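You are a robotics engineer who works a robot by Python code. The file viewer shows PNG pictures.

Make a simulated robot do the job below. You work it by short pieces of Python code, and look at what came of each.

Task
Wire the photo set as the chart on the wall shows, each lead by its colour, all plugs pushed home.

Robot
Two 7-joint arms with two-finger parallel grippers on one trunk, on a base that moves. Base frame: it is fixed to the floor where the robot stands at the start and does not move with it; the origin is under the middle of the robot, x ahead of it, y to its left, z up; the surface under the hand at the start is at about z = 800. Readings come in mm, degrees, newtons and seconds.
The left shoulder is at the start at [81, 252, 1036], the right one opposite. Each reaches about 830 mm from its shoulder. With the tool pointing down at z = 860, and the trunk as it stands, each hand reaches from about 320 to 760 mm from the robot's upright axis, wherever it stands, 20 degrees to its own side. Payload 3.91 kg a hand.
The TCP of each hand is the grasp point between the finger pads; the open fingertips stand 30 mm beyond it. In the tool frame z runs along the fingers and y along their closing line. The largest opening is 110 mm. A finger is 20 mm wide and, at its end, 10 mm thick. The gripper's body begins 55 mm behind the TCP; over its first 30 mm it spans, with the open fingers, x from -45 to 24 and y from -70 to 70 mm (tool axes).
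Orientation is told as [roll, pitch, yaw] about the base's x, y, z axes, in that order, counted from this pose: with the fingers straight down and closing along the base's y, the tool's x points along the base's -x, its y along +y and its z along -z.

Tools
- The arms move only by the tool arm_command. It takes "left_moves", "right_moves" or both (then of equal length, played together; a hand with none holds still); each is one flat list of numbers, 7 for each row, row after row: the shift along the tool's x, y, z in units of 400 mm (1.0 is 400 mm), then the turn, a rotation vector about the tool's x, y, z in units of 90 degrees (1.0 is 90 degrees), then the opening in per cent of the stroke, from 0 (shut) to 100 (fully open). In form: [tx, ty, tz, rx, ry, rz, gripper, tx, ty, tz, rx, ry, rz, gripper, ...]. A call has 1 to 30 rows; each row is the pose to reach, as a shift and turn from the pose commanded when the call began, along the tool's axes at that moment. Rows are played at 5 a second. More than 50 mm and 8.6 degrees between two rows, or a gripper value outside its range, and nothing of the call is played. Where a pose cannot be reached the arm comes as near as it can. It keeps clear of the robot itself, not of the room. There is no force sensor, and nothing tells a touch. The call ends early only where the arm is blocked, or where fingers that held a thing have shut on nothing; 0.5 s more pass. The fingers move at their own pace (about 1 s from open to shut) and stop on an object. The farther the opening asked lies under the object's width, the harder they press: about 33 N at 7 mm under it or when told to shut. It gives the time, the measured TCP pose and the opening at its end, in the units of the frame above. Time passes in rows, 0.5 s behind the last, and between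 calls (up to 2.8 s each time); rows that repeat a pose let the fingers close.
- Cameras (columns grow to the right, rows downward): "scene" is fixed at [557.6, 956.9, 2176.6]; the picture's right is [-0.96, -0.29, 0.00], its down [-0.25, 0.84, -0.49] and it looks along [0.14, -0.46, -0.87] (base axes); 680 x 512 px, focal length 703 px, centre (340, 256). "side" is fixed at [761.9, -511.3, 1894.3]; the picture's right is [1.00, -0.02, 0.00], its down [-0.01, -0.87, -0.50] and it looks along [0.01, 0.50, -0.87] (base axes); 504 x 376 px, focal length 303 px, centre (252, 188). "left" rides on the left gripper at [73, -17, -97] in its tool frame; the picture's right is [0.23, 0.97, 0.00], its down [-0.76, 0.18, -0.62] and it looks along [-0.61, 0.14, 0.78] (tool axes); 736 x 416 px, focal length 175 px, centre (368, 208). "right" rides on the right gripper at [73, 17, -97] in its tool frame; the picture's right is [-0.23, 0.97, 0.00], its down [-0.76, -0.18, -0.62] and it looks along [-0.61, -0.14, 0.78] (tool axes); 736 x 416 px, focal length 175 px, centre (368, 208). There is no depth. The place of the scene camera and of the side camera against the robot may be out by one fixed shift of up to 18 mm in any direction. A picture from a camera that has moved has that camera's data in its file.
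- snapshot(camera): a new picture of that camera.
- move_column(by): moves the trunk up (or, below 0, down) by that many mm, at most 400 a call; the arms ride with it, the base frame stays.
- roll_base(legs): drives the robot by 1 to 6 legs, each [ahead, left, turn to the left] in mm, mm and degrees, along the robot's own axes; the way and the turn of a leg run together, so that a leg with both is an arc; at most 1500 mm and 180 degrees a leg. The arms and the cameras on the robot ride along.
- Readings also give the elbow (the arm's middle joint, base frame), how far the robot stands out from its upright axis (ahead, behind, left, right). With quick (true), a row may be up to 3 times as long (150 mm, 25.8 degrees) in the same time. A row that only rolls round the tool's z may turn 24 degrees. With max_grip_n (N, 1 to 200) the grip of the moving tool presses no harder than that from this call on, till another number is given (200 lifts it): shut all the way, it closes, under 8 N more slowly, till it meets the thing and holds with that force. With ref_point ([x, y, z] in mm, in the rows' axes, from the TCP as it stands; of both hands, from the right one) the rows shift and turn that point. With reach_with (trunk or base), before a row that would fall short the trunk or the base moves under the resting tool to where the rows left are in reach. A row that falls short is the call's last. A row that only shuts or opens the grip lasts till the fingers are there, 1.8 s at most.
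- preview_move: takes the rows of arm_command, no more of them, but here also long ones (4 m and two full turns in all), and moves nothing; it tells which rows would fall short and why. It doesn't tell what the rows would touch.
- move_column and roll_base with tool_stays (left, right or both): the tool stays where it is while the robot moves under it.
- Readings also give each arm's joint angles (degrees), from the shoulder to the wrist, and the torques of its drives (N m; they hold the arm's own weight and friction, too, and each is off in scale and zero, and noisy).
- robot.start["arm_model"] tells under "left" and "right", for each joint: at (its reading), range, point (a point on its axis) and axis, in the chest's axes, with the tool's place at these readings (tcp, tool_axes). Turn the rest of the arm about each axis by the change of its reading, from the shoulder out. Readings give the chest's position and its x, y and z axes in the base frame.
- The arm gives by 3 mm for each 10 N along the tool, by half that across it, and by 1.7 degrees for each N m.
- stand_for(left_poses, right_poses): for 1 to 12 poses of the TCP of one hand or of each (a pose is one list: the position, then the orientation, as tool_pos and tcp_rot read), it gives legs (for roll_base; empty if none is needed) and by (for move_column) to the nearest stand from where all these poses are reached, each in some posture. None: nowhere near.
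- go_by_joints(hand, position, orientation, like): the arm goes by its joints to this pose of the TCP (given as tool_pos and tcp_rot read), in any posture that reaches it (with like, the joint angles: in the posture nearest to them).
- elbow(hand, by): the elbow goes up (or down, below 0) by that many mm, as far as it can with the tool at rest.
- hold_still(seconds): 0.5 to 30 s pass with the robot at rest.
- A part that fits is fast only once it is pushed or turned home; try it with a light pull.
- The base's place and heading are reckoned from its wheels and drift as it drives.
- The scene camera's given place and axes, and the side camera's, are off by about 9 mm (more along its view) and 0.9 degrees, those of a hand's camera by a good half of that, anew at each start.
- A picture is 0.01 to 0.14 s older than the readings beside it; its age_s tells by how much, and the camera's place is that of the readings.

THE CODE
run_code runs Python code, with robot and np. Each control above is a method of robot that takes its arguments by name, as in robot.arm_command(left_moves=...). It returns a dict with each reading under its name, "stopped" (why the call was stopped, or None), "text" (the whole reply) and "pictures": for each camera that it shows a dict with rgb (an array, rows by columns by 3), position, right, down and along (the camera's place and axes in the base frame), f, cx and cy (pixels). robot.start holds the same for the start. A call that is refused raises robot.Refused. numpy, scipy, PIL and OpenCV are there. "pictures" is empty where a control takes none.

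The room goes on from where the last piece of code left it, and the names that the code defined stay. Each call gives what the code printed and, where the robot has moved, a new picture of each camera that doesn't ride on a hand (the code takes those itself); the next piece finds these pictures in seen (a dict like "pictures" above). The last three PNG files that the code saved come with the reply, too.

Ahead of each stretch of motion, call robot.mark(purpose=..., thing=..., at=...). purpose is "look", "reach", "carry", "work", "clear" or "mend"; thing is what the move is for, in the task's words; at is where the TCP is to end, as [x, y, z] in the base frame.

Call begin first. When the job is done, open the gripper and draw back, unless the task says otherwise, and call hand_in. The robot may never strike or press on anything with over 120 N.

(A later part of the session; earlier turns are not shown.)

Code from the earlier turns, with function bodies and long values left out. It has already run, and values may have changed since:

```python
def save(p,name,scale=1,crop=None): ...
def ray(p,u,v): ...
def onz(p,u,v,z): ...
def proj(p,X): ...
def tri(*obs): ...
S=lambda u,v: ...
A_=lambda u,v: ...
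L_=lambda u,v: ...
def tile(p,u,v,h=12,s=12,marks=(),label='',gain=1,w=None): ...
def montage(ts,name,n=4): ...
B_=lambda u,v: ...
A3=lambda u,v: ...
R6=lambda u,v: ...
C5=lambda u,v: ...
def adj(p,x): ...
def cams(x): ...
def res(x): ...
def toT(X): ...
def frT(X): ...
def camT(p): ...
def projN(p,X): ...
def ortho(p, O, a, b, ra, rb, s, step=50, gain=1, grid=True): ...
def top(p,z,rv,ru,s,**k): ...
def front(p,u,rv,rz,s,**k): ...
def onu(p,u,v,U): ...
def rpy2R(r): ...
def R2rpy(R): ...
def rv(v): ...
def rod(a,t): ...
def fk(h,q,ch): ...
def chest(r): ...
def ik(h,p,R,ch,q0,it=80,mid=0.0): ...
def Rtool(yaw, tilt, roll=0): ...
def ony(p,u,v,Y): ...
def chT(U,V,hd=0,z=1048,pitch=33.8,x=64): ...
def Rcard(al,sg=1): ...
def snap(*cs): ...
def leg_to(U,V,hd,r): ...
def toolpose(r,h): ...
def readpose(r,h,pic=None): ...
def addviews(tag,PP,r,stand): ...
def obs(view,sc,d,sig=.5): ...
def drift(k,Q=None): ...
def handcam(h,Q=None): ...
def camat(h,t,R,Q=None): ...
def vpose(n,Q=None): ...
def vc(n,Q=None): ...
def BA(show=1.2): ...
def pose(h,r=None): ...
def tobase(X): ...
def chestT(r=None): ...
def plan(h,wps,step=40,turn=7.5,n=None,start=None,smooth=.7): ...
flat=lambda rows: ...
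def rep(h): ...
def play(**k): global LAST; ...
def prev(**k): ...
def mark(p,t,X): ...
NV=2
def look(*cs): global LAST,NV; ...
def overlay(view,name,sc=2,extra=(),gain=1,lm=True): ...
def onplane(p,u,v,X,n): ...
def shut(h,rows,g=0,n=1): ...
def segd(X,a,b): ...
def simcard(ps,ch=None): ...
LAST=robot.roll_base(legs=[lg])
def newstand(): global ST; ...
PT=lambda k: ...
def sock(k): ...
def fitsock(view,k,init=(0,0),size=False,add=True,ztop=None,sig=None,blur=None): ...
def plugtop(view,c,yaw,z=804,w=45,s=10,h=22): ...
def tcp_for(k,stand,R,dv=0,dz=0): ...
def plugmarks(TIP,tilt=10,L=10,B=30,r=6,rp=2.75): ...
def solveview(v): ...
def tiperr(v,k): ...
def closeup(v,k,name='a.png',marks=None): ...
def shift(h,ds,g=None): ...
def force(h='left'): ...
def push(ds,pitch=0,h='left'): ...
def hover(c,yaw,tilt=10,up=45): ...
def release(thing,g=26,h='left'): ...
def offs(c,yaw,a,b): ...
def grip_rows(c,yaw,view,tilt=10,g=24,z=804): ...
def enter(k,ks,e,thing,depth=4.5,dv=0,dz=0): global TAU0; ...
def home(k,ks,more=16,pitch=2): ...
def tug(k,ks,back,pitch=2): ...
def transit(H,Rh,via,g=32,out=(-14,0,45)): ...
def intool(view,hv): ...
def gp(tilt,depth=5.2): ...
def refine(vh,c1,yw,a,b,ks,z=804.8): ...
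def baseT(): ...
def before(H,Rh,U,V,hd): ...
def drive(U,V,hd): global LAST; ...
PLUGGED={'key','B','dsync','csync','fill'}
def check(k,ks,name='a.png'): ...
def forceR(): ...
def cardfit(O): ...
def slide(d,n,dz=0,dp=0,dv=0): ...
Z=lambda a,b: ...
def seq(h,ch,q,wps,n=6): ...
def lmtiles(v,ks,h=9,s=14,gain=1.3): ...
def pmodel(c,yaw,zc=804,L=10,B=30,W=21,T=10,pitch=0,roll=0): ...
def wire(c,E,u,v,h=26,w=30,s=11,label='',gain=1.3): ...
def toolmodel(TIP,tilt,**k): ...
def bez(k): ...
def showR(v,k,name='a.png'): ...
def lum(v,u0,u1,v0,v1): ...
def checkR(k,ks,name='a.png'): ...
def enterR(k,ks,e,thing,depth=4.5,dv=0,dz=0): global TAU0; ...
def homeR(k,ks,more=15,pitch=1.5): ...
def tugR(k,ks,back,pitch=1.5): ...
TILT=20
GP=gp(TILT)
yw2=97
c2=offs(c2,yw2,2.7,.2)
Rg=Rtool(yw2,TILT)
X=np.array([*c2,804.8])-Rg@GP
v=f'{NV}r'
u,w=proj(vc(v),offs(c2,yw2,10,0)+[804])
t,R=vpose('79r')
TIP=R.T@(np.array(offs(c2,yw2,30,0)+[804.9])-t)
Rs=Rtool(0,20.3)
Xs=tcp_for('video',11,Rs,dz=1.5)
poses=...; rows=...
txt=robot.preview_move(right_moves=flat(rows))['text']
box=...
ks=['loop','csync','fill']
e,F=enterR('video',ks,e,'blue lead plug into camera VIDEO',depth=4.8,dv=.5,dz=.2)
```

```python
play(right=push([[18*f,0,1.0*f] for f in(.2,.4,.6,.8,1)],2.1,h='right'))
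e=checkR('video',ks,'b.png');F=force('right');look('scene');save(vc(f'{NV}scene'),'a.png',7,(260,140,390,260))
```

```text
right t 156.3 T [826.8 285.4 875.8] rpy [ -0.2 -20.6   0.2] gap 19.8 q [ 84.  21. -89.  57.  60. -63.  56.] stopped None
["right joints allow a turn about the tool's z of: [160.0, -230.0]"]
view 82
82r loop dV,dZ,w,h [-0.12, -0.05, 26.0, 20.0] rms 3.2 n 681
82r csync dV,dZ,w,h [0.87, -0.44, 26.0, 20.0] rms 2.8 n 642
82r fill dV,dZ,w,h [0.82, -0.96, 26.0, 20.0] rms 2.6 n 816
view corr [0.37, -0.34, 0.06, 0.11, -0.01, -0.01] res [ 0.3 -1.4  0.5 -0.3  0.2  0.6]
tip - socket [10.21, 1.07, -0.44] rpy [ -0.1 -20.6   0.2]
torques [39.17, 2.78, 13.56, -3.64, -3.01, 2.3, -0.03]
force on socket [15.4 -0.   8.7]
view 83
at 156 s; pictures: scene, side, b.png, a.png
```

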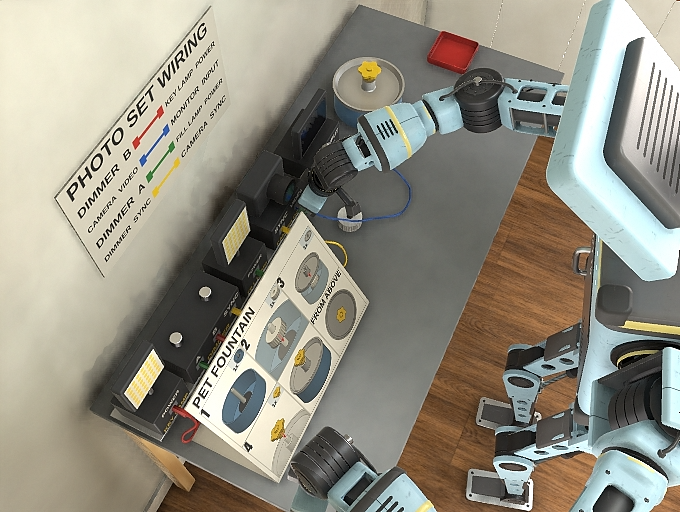

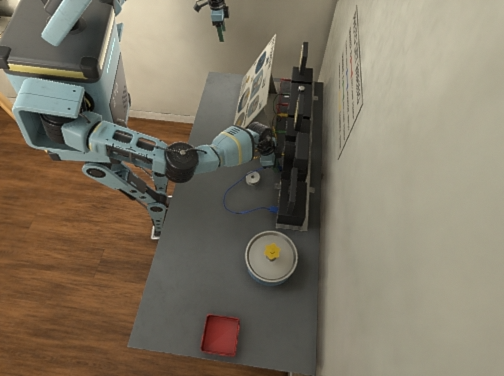

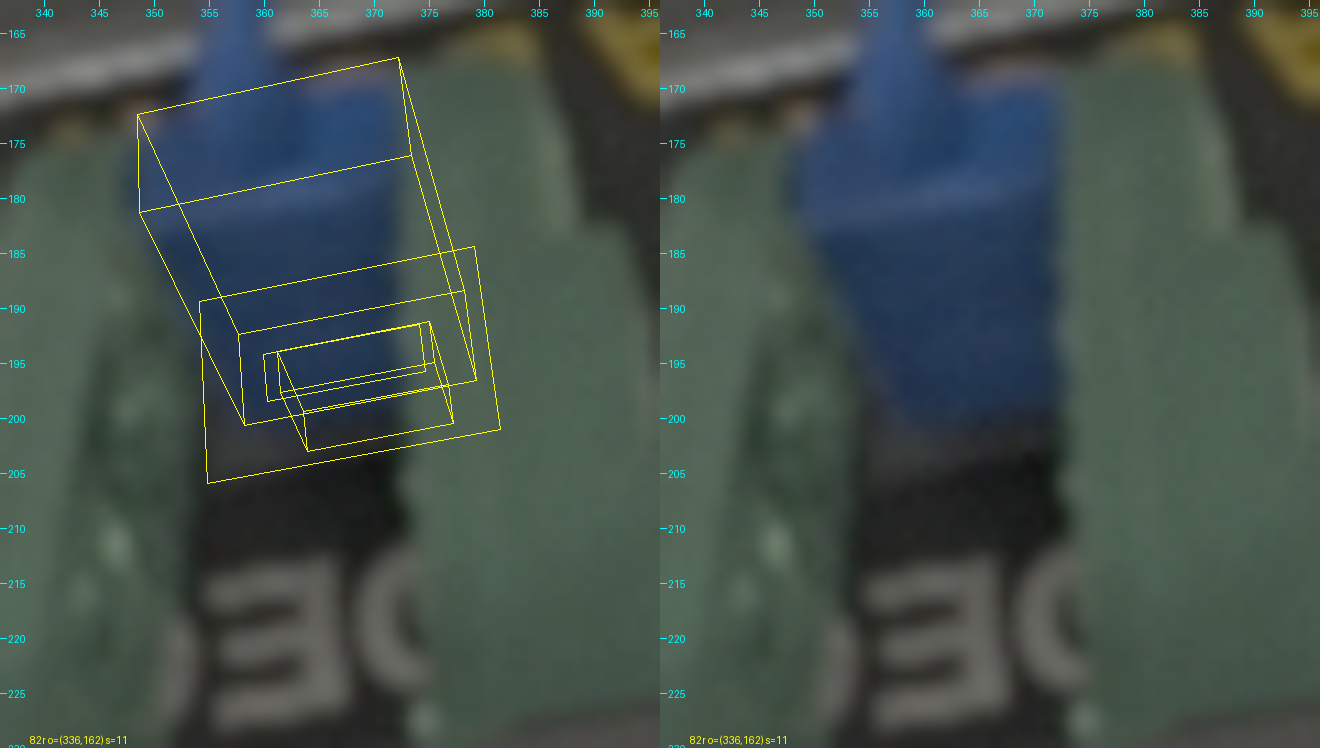

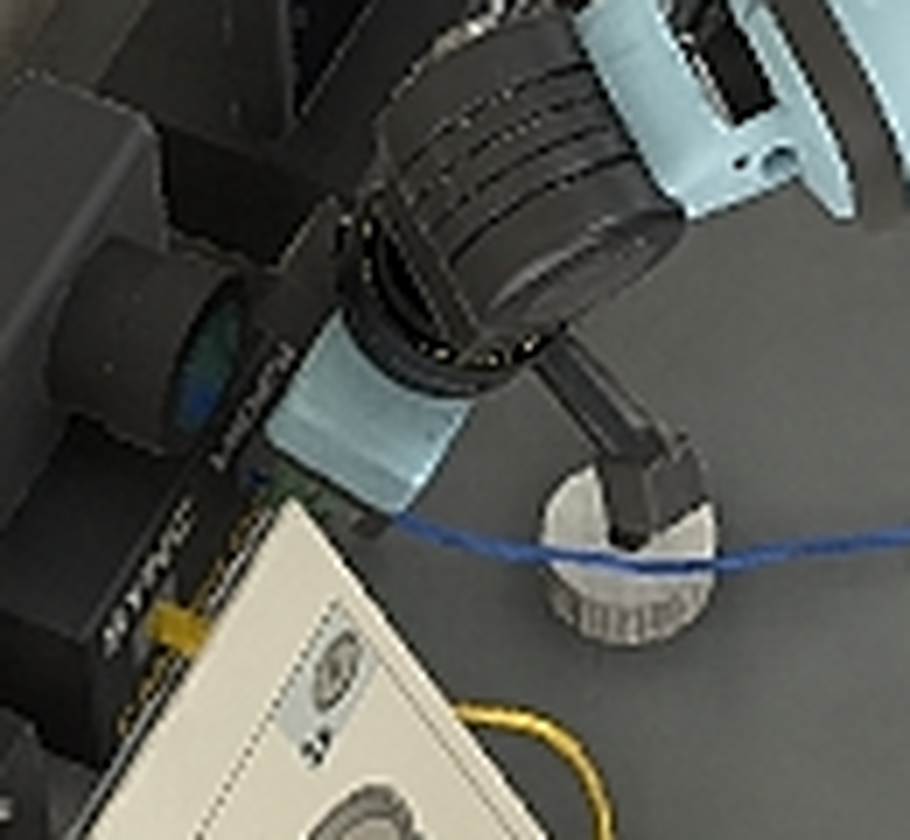

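```python
play(right=push([[-7,0,-.6],[-14.2,0,-1.2]],-2.1,h='right'))
e=checkR('video',ks);F=force('right')
```

```text
right t 157.0 T [826.8 285.3 875.9] rpy [ -0.1 -20.6   0.2] gap 19.8 q [ 83.  22. -89.  59.  60. -64.  56.] stopped None
["right joints allow a turn about the tool's z of: [120.0, -230.0]"]
view 84
84r loop dV,dZ,w,h [0.42, -0.48, 26.0, 20.0] rms 2.8 n 685
84r csync dV,dZ,w,h [0.66, -0.58, 26.0, 20.0] rms 2.6 n 642
84r fill dV,dZ,w,h [0.46, -0.88, 26.0, 20.0] rms 2.3 n 820
view corr [0.01, -0.42, 0.53, 0.04, -0.01, -0.01] res [-0.1 -0.8  0.5  0.1  0.1  0.4]
tip - socket [10.32, 0.88, -0.5] rpy [ -0.  -20.6   0.2]
torques [26.38, 1.15, 9.27, 0.52, -0.31, -0.13, 0.02]
force on socket [-0.3 -0.7  0.6]
at 157 s; pictures: scene, side, a.png
```

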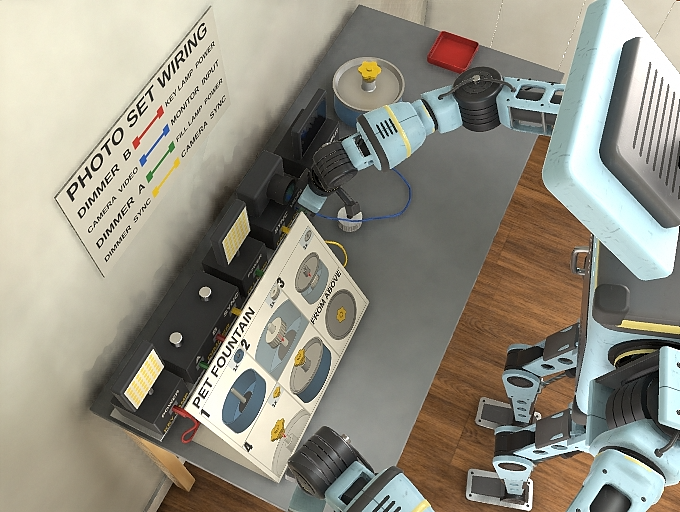

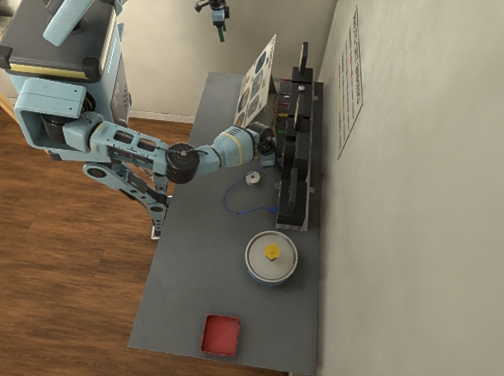

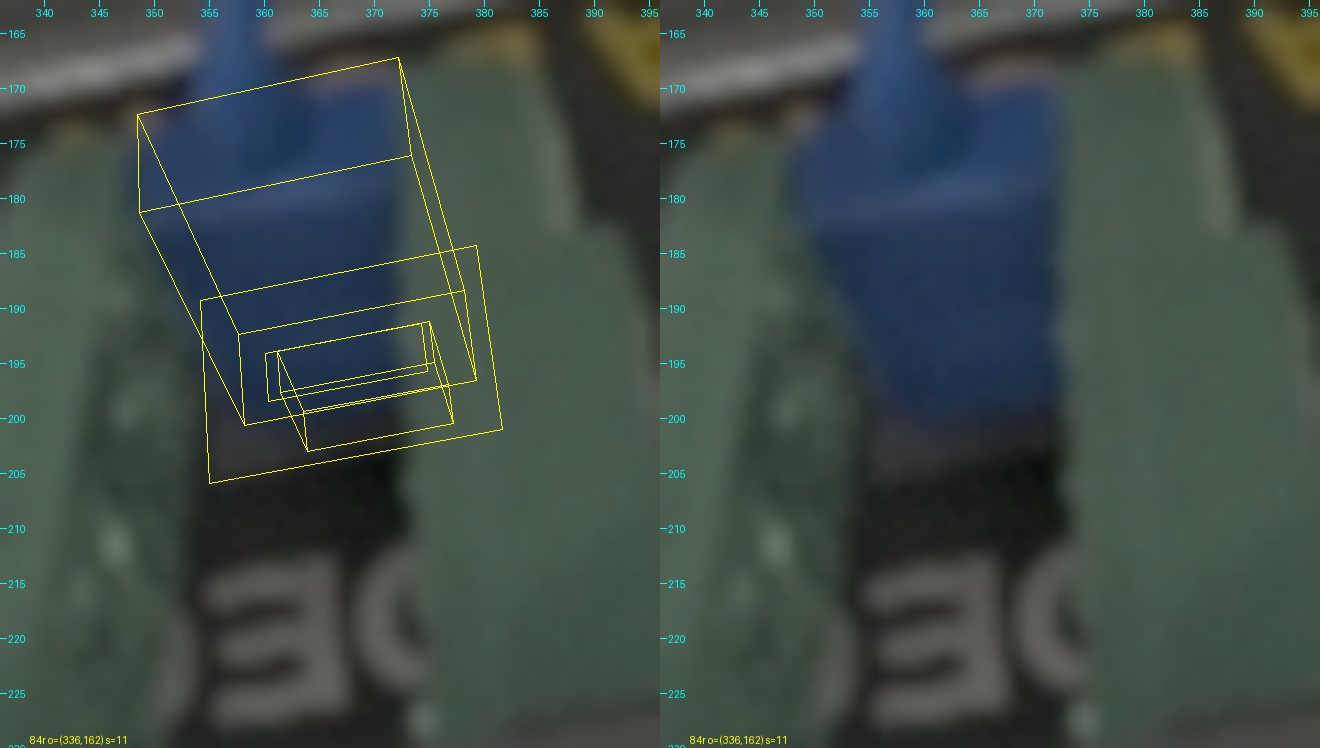

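```python
play(right=push([[-2.2,0,-.2]],0,h='right'))
e=checkR('video',ks);F=force('right')
```

```text
right t 157.5 T [826.6 285.2 875.7] rpy [ -0.  -20.9   0.3] gap 19.8 q [ 83.  22. -89.  59.  60. -63.  57.] stopped None
["right joints allow a turn about the tool's z of: [120.0, -230.0]"]
view 85
85r loop dV,dZ,w,h [0.08, 0.17, 26.0, 20.0] rms 2.9 n 692
85r csync dV,dZ,w,h [0.36, 0.07, 26.0, 20.0] rms 2.6 n 641
85r fill dV,dZ,w,h [0.04, -0.18, 26.0, 20.0] rms 2.3 n 824
view corr [-0.0, -0.16, -0.05, 0.05, 0.0, 0.01] res [ 0.1 -0.8  0.4 -0.2 -0.   0.2]
tip - socket [10.25, 0.88, -0.39] rpy [  0.1 -20.9   0.2]
torques [23.23, 1.13, 8.16, 2.11, 0.27, -0.64, 0.07]
force on socket [-4.1 -0.7 -1. ]
at 157 s; pictures: scene, side, a.png
```

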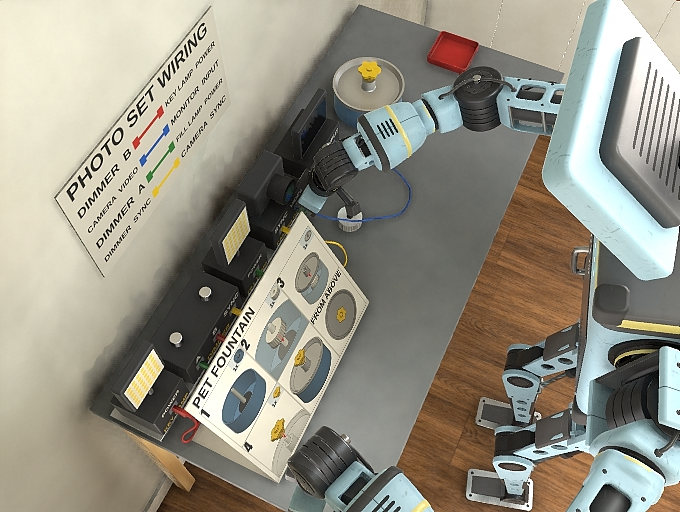

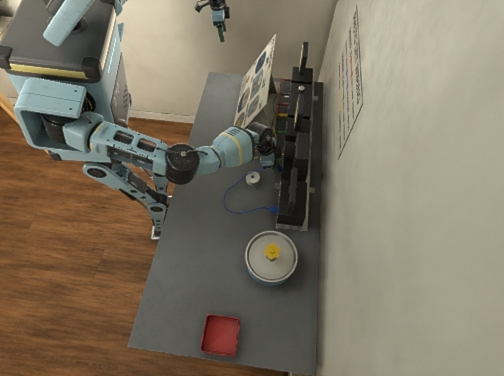

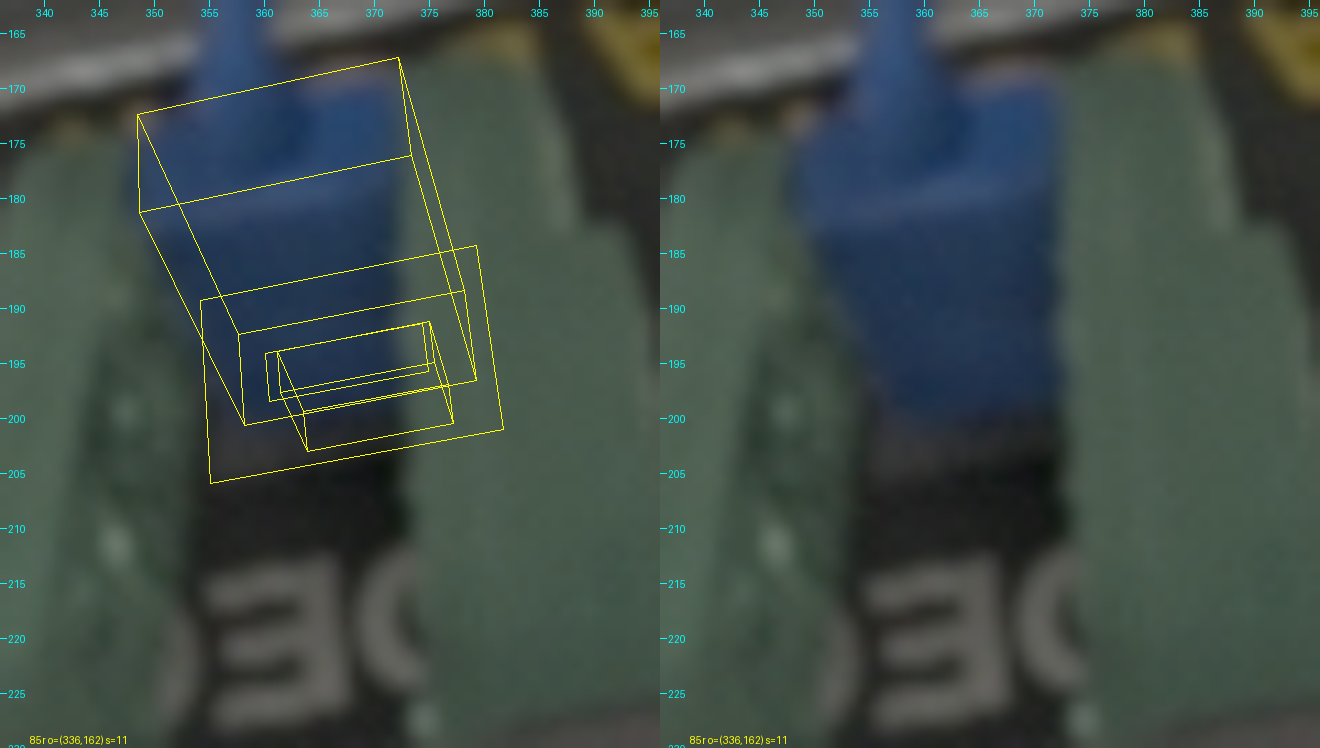

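```python
PLUGGED.add('video')
release('blue lead plug',34,'right');e=checkR('video',ks,'c.png');v=f'{NV}r'
def seated(v,k,h=22,w=28,s=10):
    S=sock(k);u,vv=proj(vc(v),S-[12,0,0]);E=pmodel((S[0]-20,S[1]),0,S[2],T=10.8)[:12]+bez(k)[:4]
    return [wire(vc(v),E,u,vv,h=h,w=w,s=s,label=v+k,gain=1.7),wire(vc(v),[],u,vv,h=h,w=w,s=s,label=v+k,gain=1.7)]
montage(seated(v,'video')+seated('77r','input')+seated(v,'input'),'a.png',n=2)
overlay(v,'b.png',sc=2,gain=1.4,lm=False)
```

```text
right t 158.1 T [825.  286.  875.2] rpy [  0.3 -20.2   0.2] gap 37.6 q [ 83.  22. -89.  60.  60. -64.  57.] stopped None
["right joints allow a turn about the tool's z of: [120.0, -230.0]"]
view 86
86r loop dV,dZ,w,h [1.24, 0.03, 26.0, 20.0] rms 2.8 n 675
86r csync dV,dZ,w,h [0.95, -0.09, 26.0, 20.0] rms 2.6 n 612
86r fill dV,dZ,w,h [-0.23, -0.32, 26.0, 20.0] rms 1.9 n 785
view corr [-0.55, -0.71, 0.47, 0.06, -0.0, 0.02] res [-0.3 -1.5  0.9 -0.   0.2  0.1]
tip - socket [6.16, 0.99, -0.33] rpy [  0.3 -20.2   0.1]
torques [26.15, 1.18, 9.05, 1.27, -0.24, -0.08, 0.05]
at 158 s; pictures: scene, side, c.png, a.png, b.png
```

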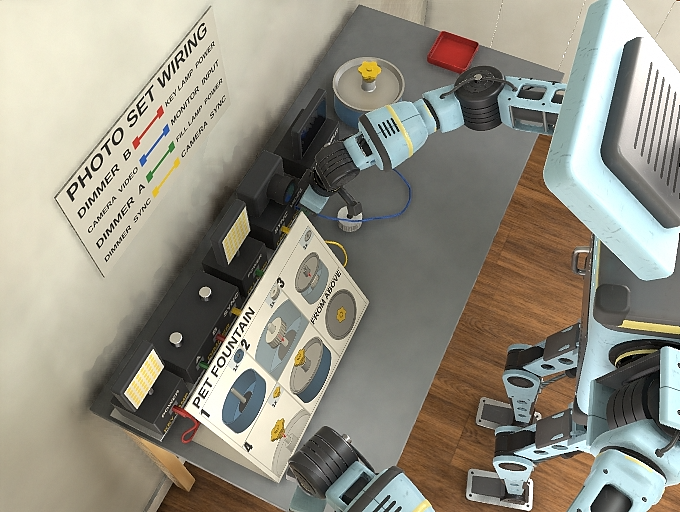

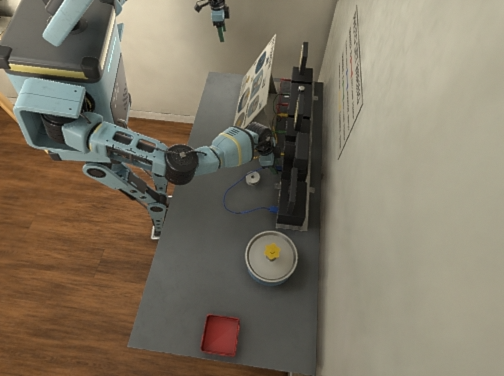

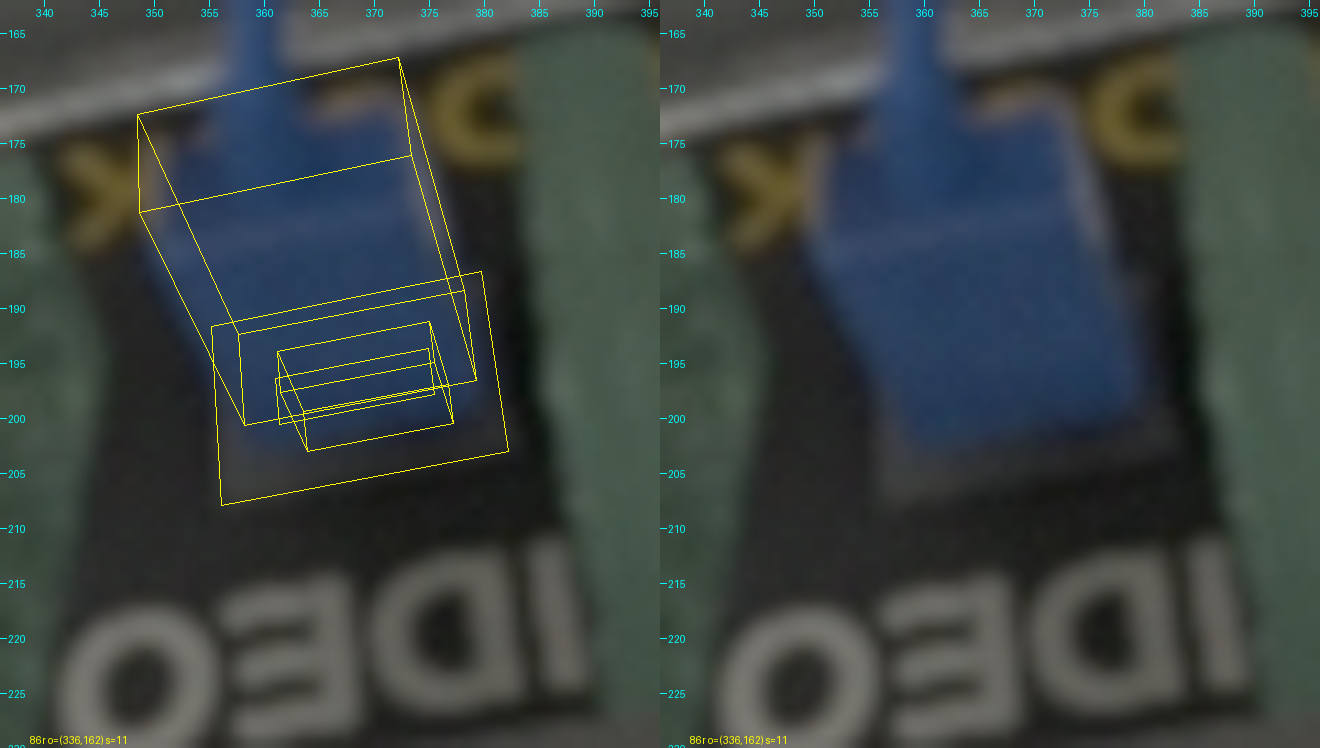

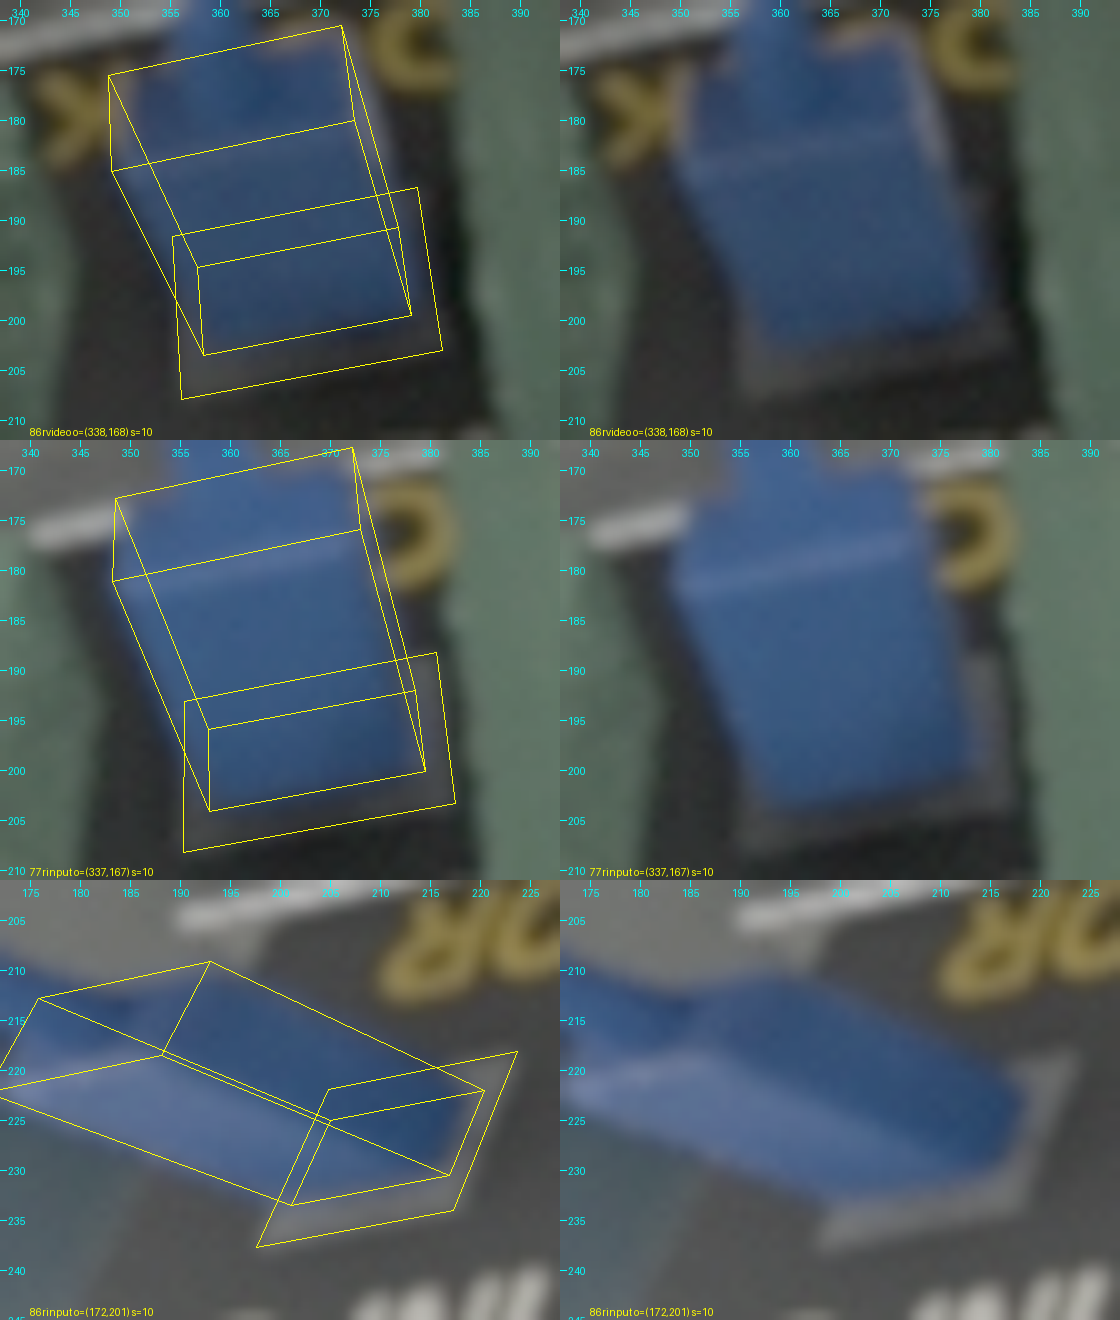

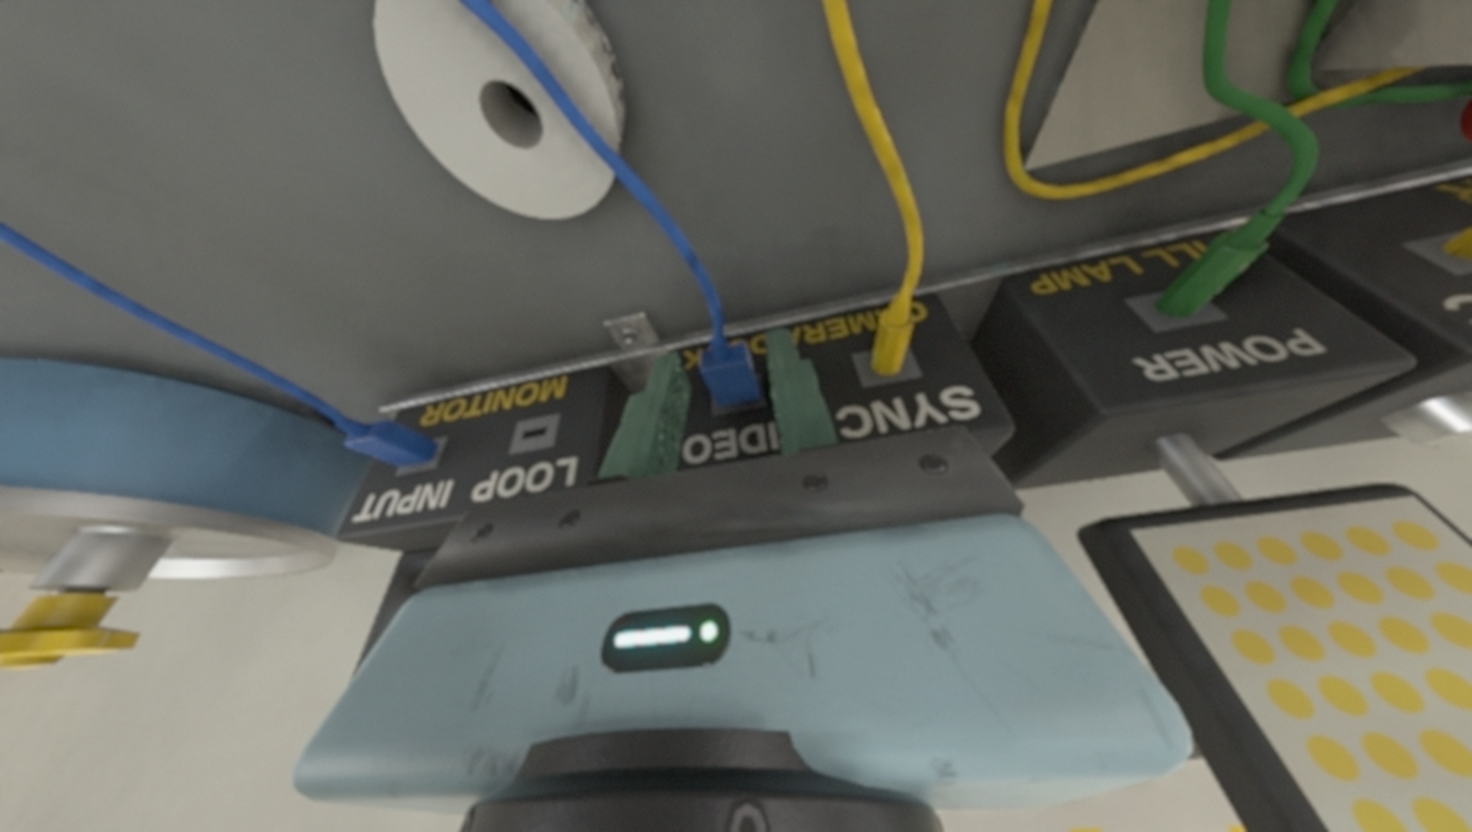

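```python
p,R=pose('right');E_=np.array([620,190,1000.])
rows,_=plan('right',[(p+[-26,0,48],R,34),(E_,Rtool(10,20),70)])
txt=robot.preview_move(right_moves=flat(rows))['text'];print(len(rows),txt)
if 'every row' in txt:
    mark('clear','blue lead plug',E_);play(right=rows)
    look('right','scene','side','left')
    overlay(f'{NV}r','b.png',sc=2,gain=1.4,lm=False)
    save(vc(f'{NV}scene'),'a.png',3.2,(40,0,420,500))
    T=[]
    for k in('key','A','B','dsync','fill','csync','video','input'):
        v=f'{NV}scene';S=sock(k);u,w=proj(vc(v),S-[10,0,0])
        T.append(wire(vc(v),bez(k)[:4]+[(S+[0,-5,5],S+[0,5,5]),(S+[-30,-5,5],S+[-30,5,5])],u,w,h=12,w=14,s=12,label=k,gain=1.6))
    montage(T,'c.png',n=4)
```

```text
9 every row is in reach
right t 160.5 T [617.  190.2 999.8] rpy [ -0.4 -20.2  10. ] gap 76.7 q [ 91.  59. -89. 128.  60. -81.  74.] stopped None
["right joints allow a turn about the tool's z of: [100.0, -250.0]"]
view 87
at 161 s; pictures: scene, side, b.png, a.png, c.png
```

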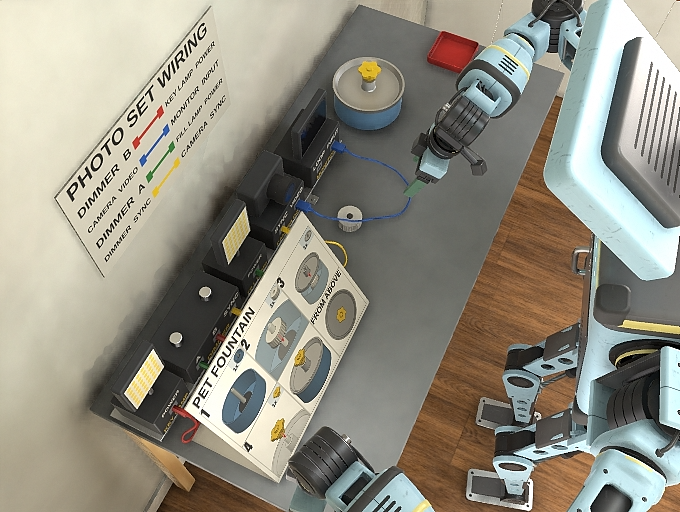

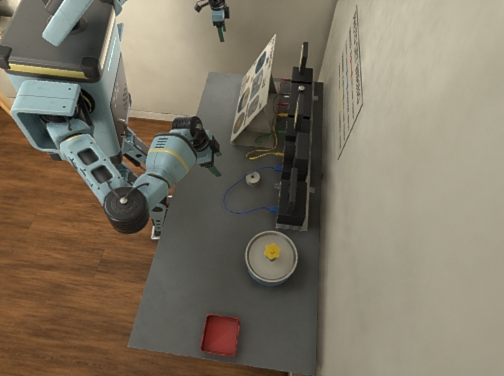

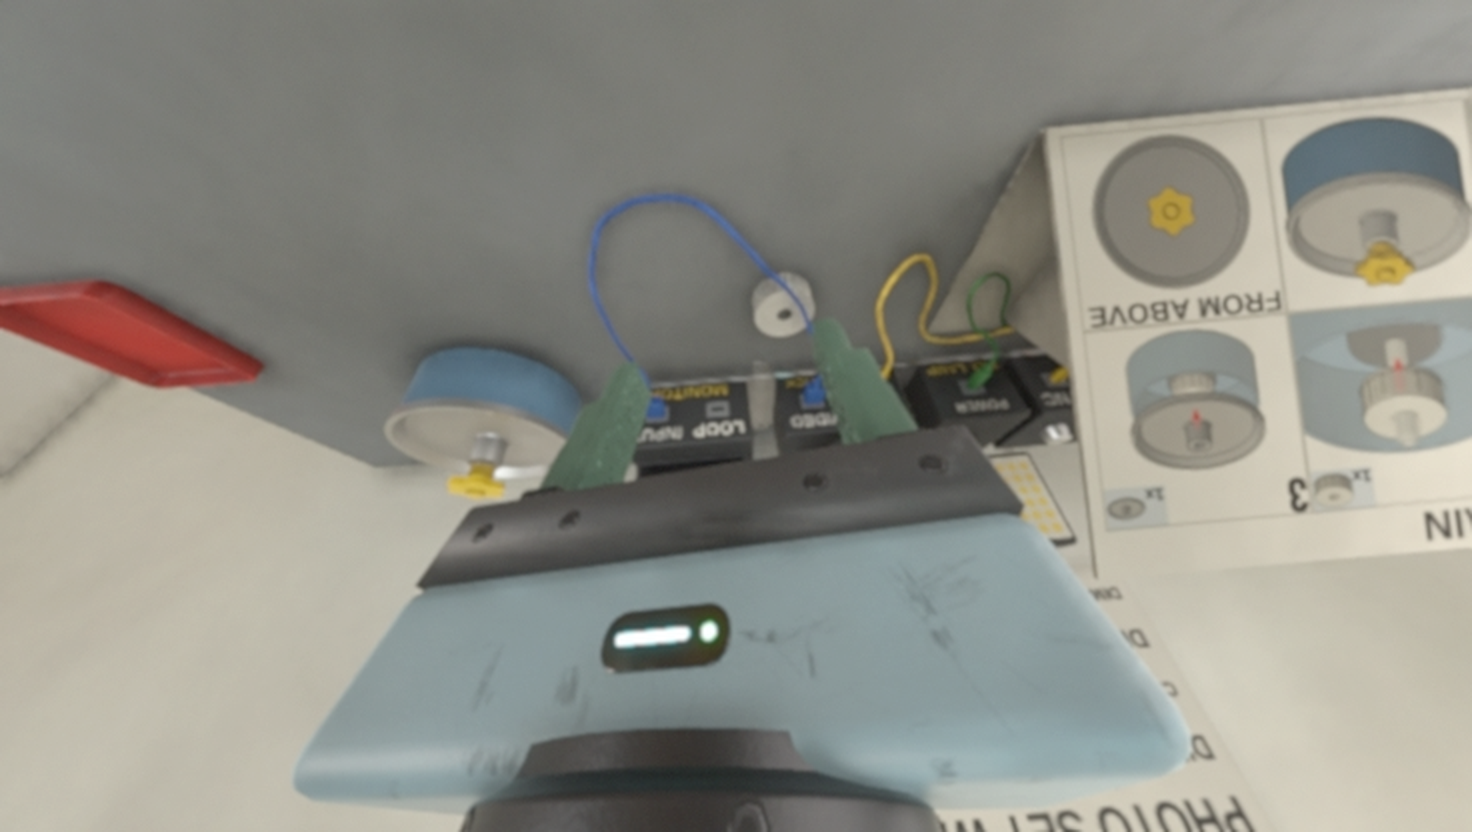

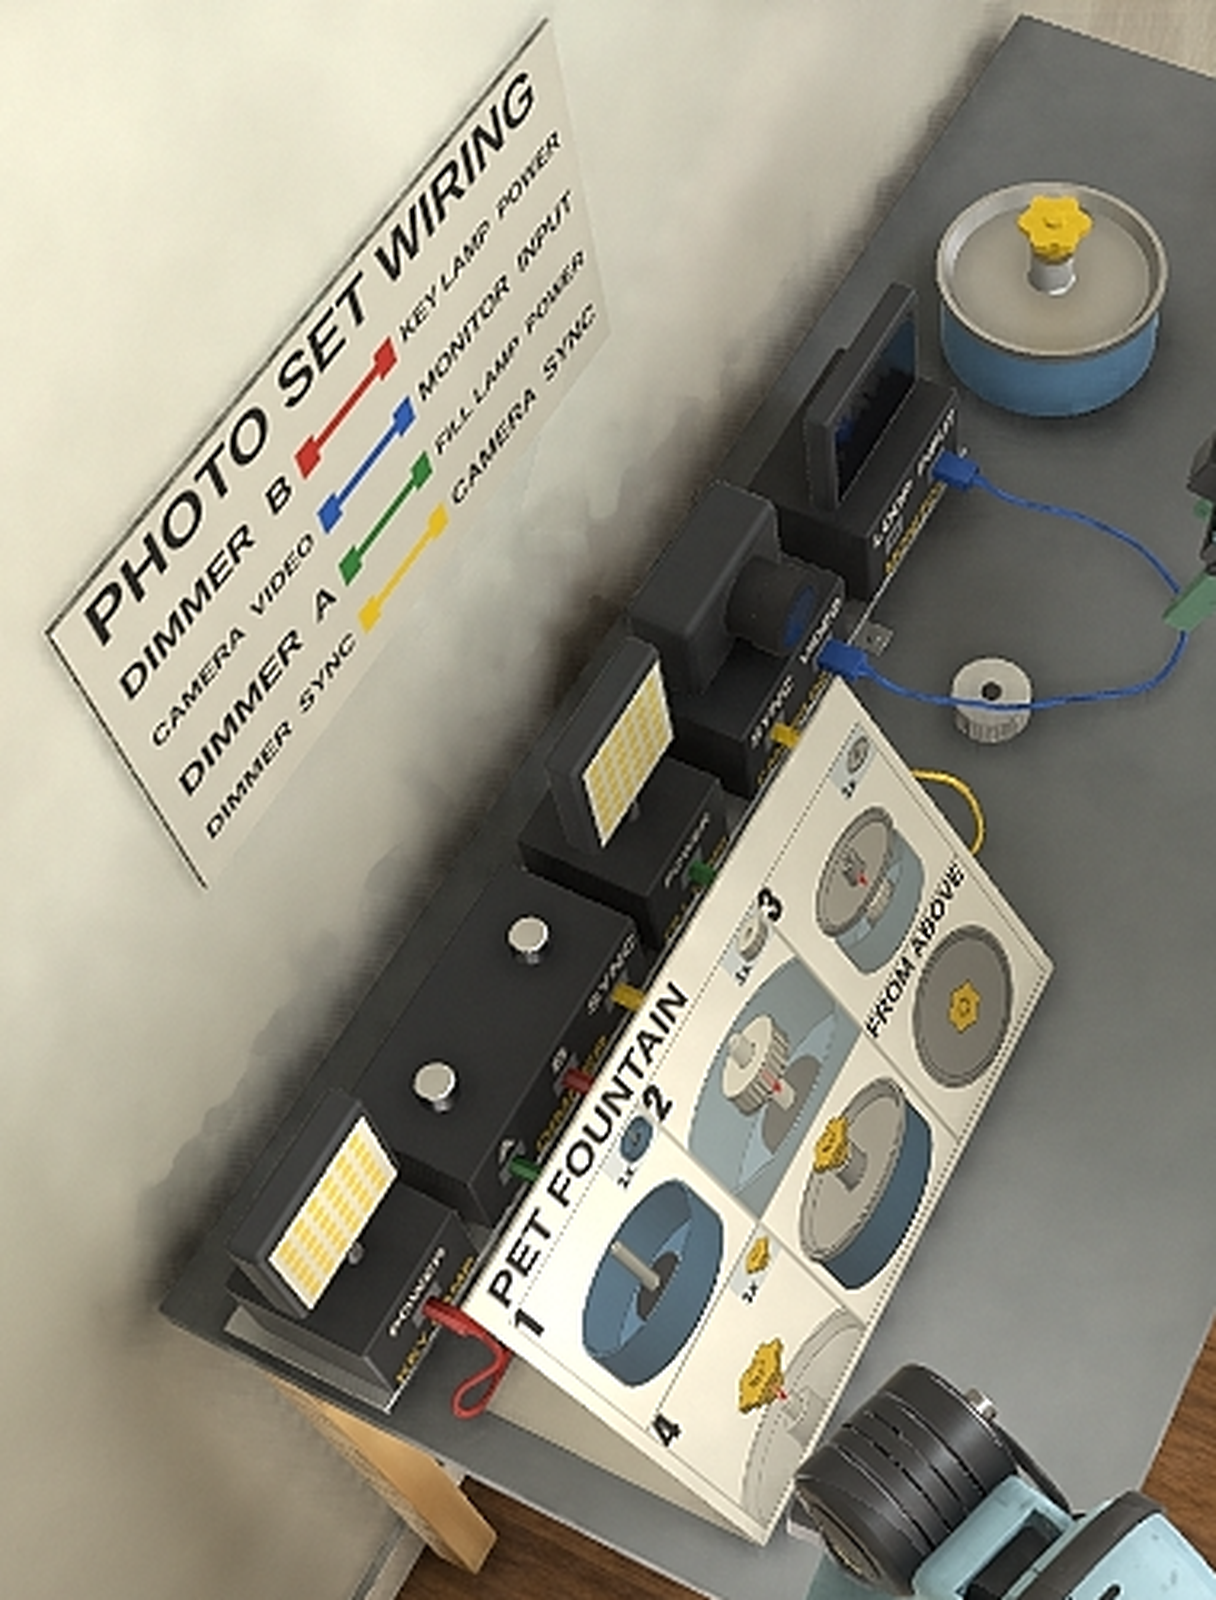

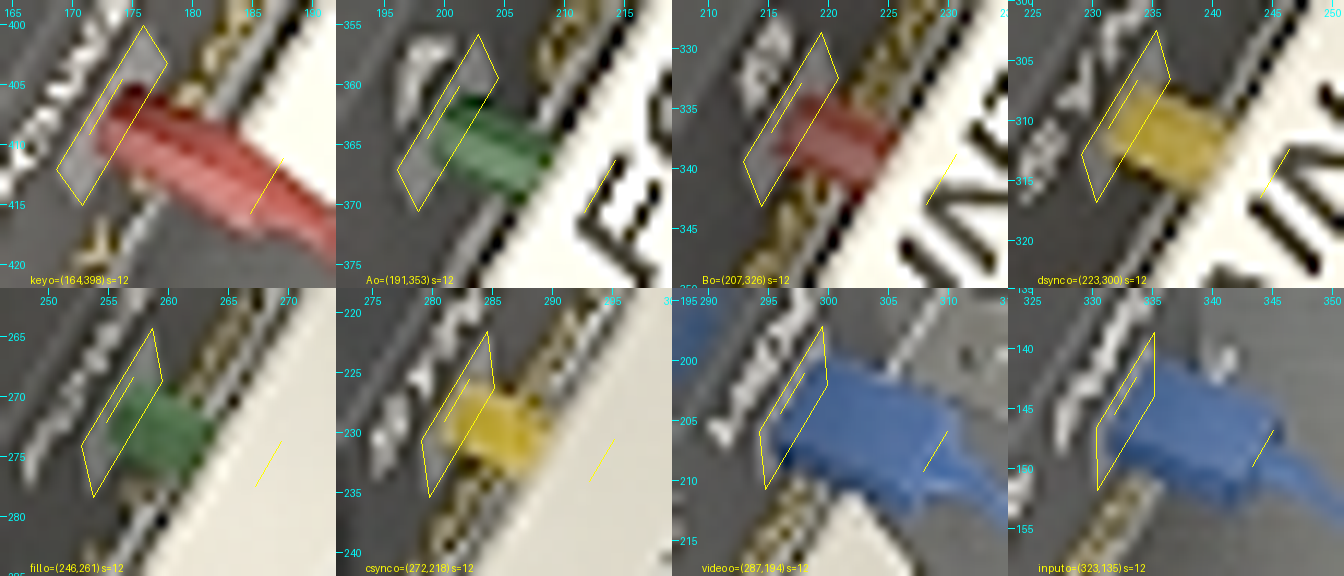

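Request:
hand_in()

```text
Handed in.
```

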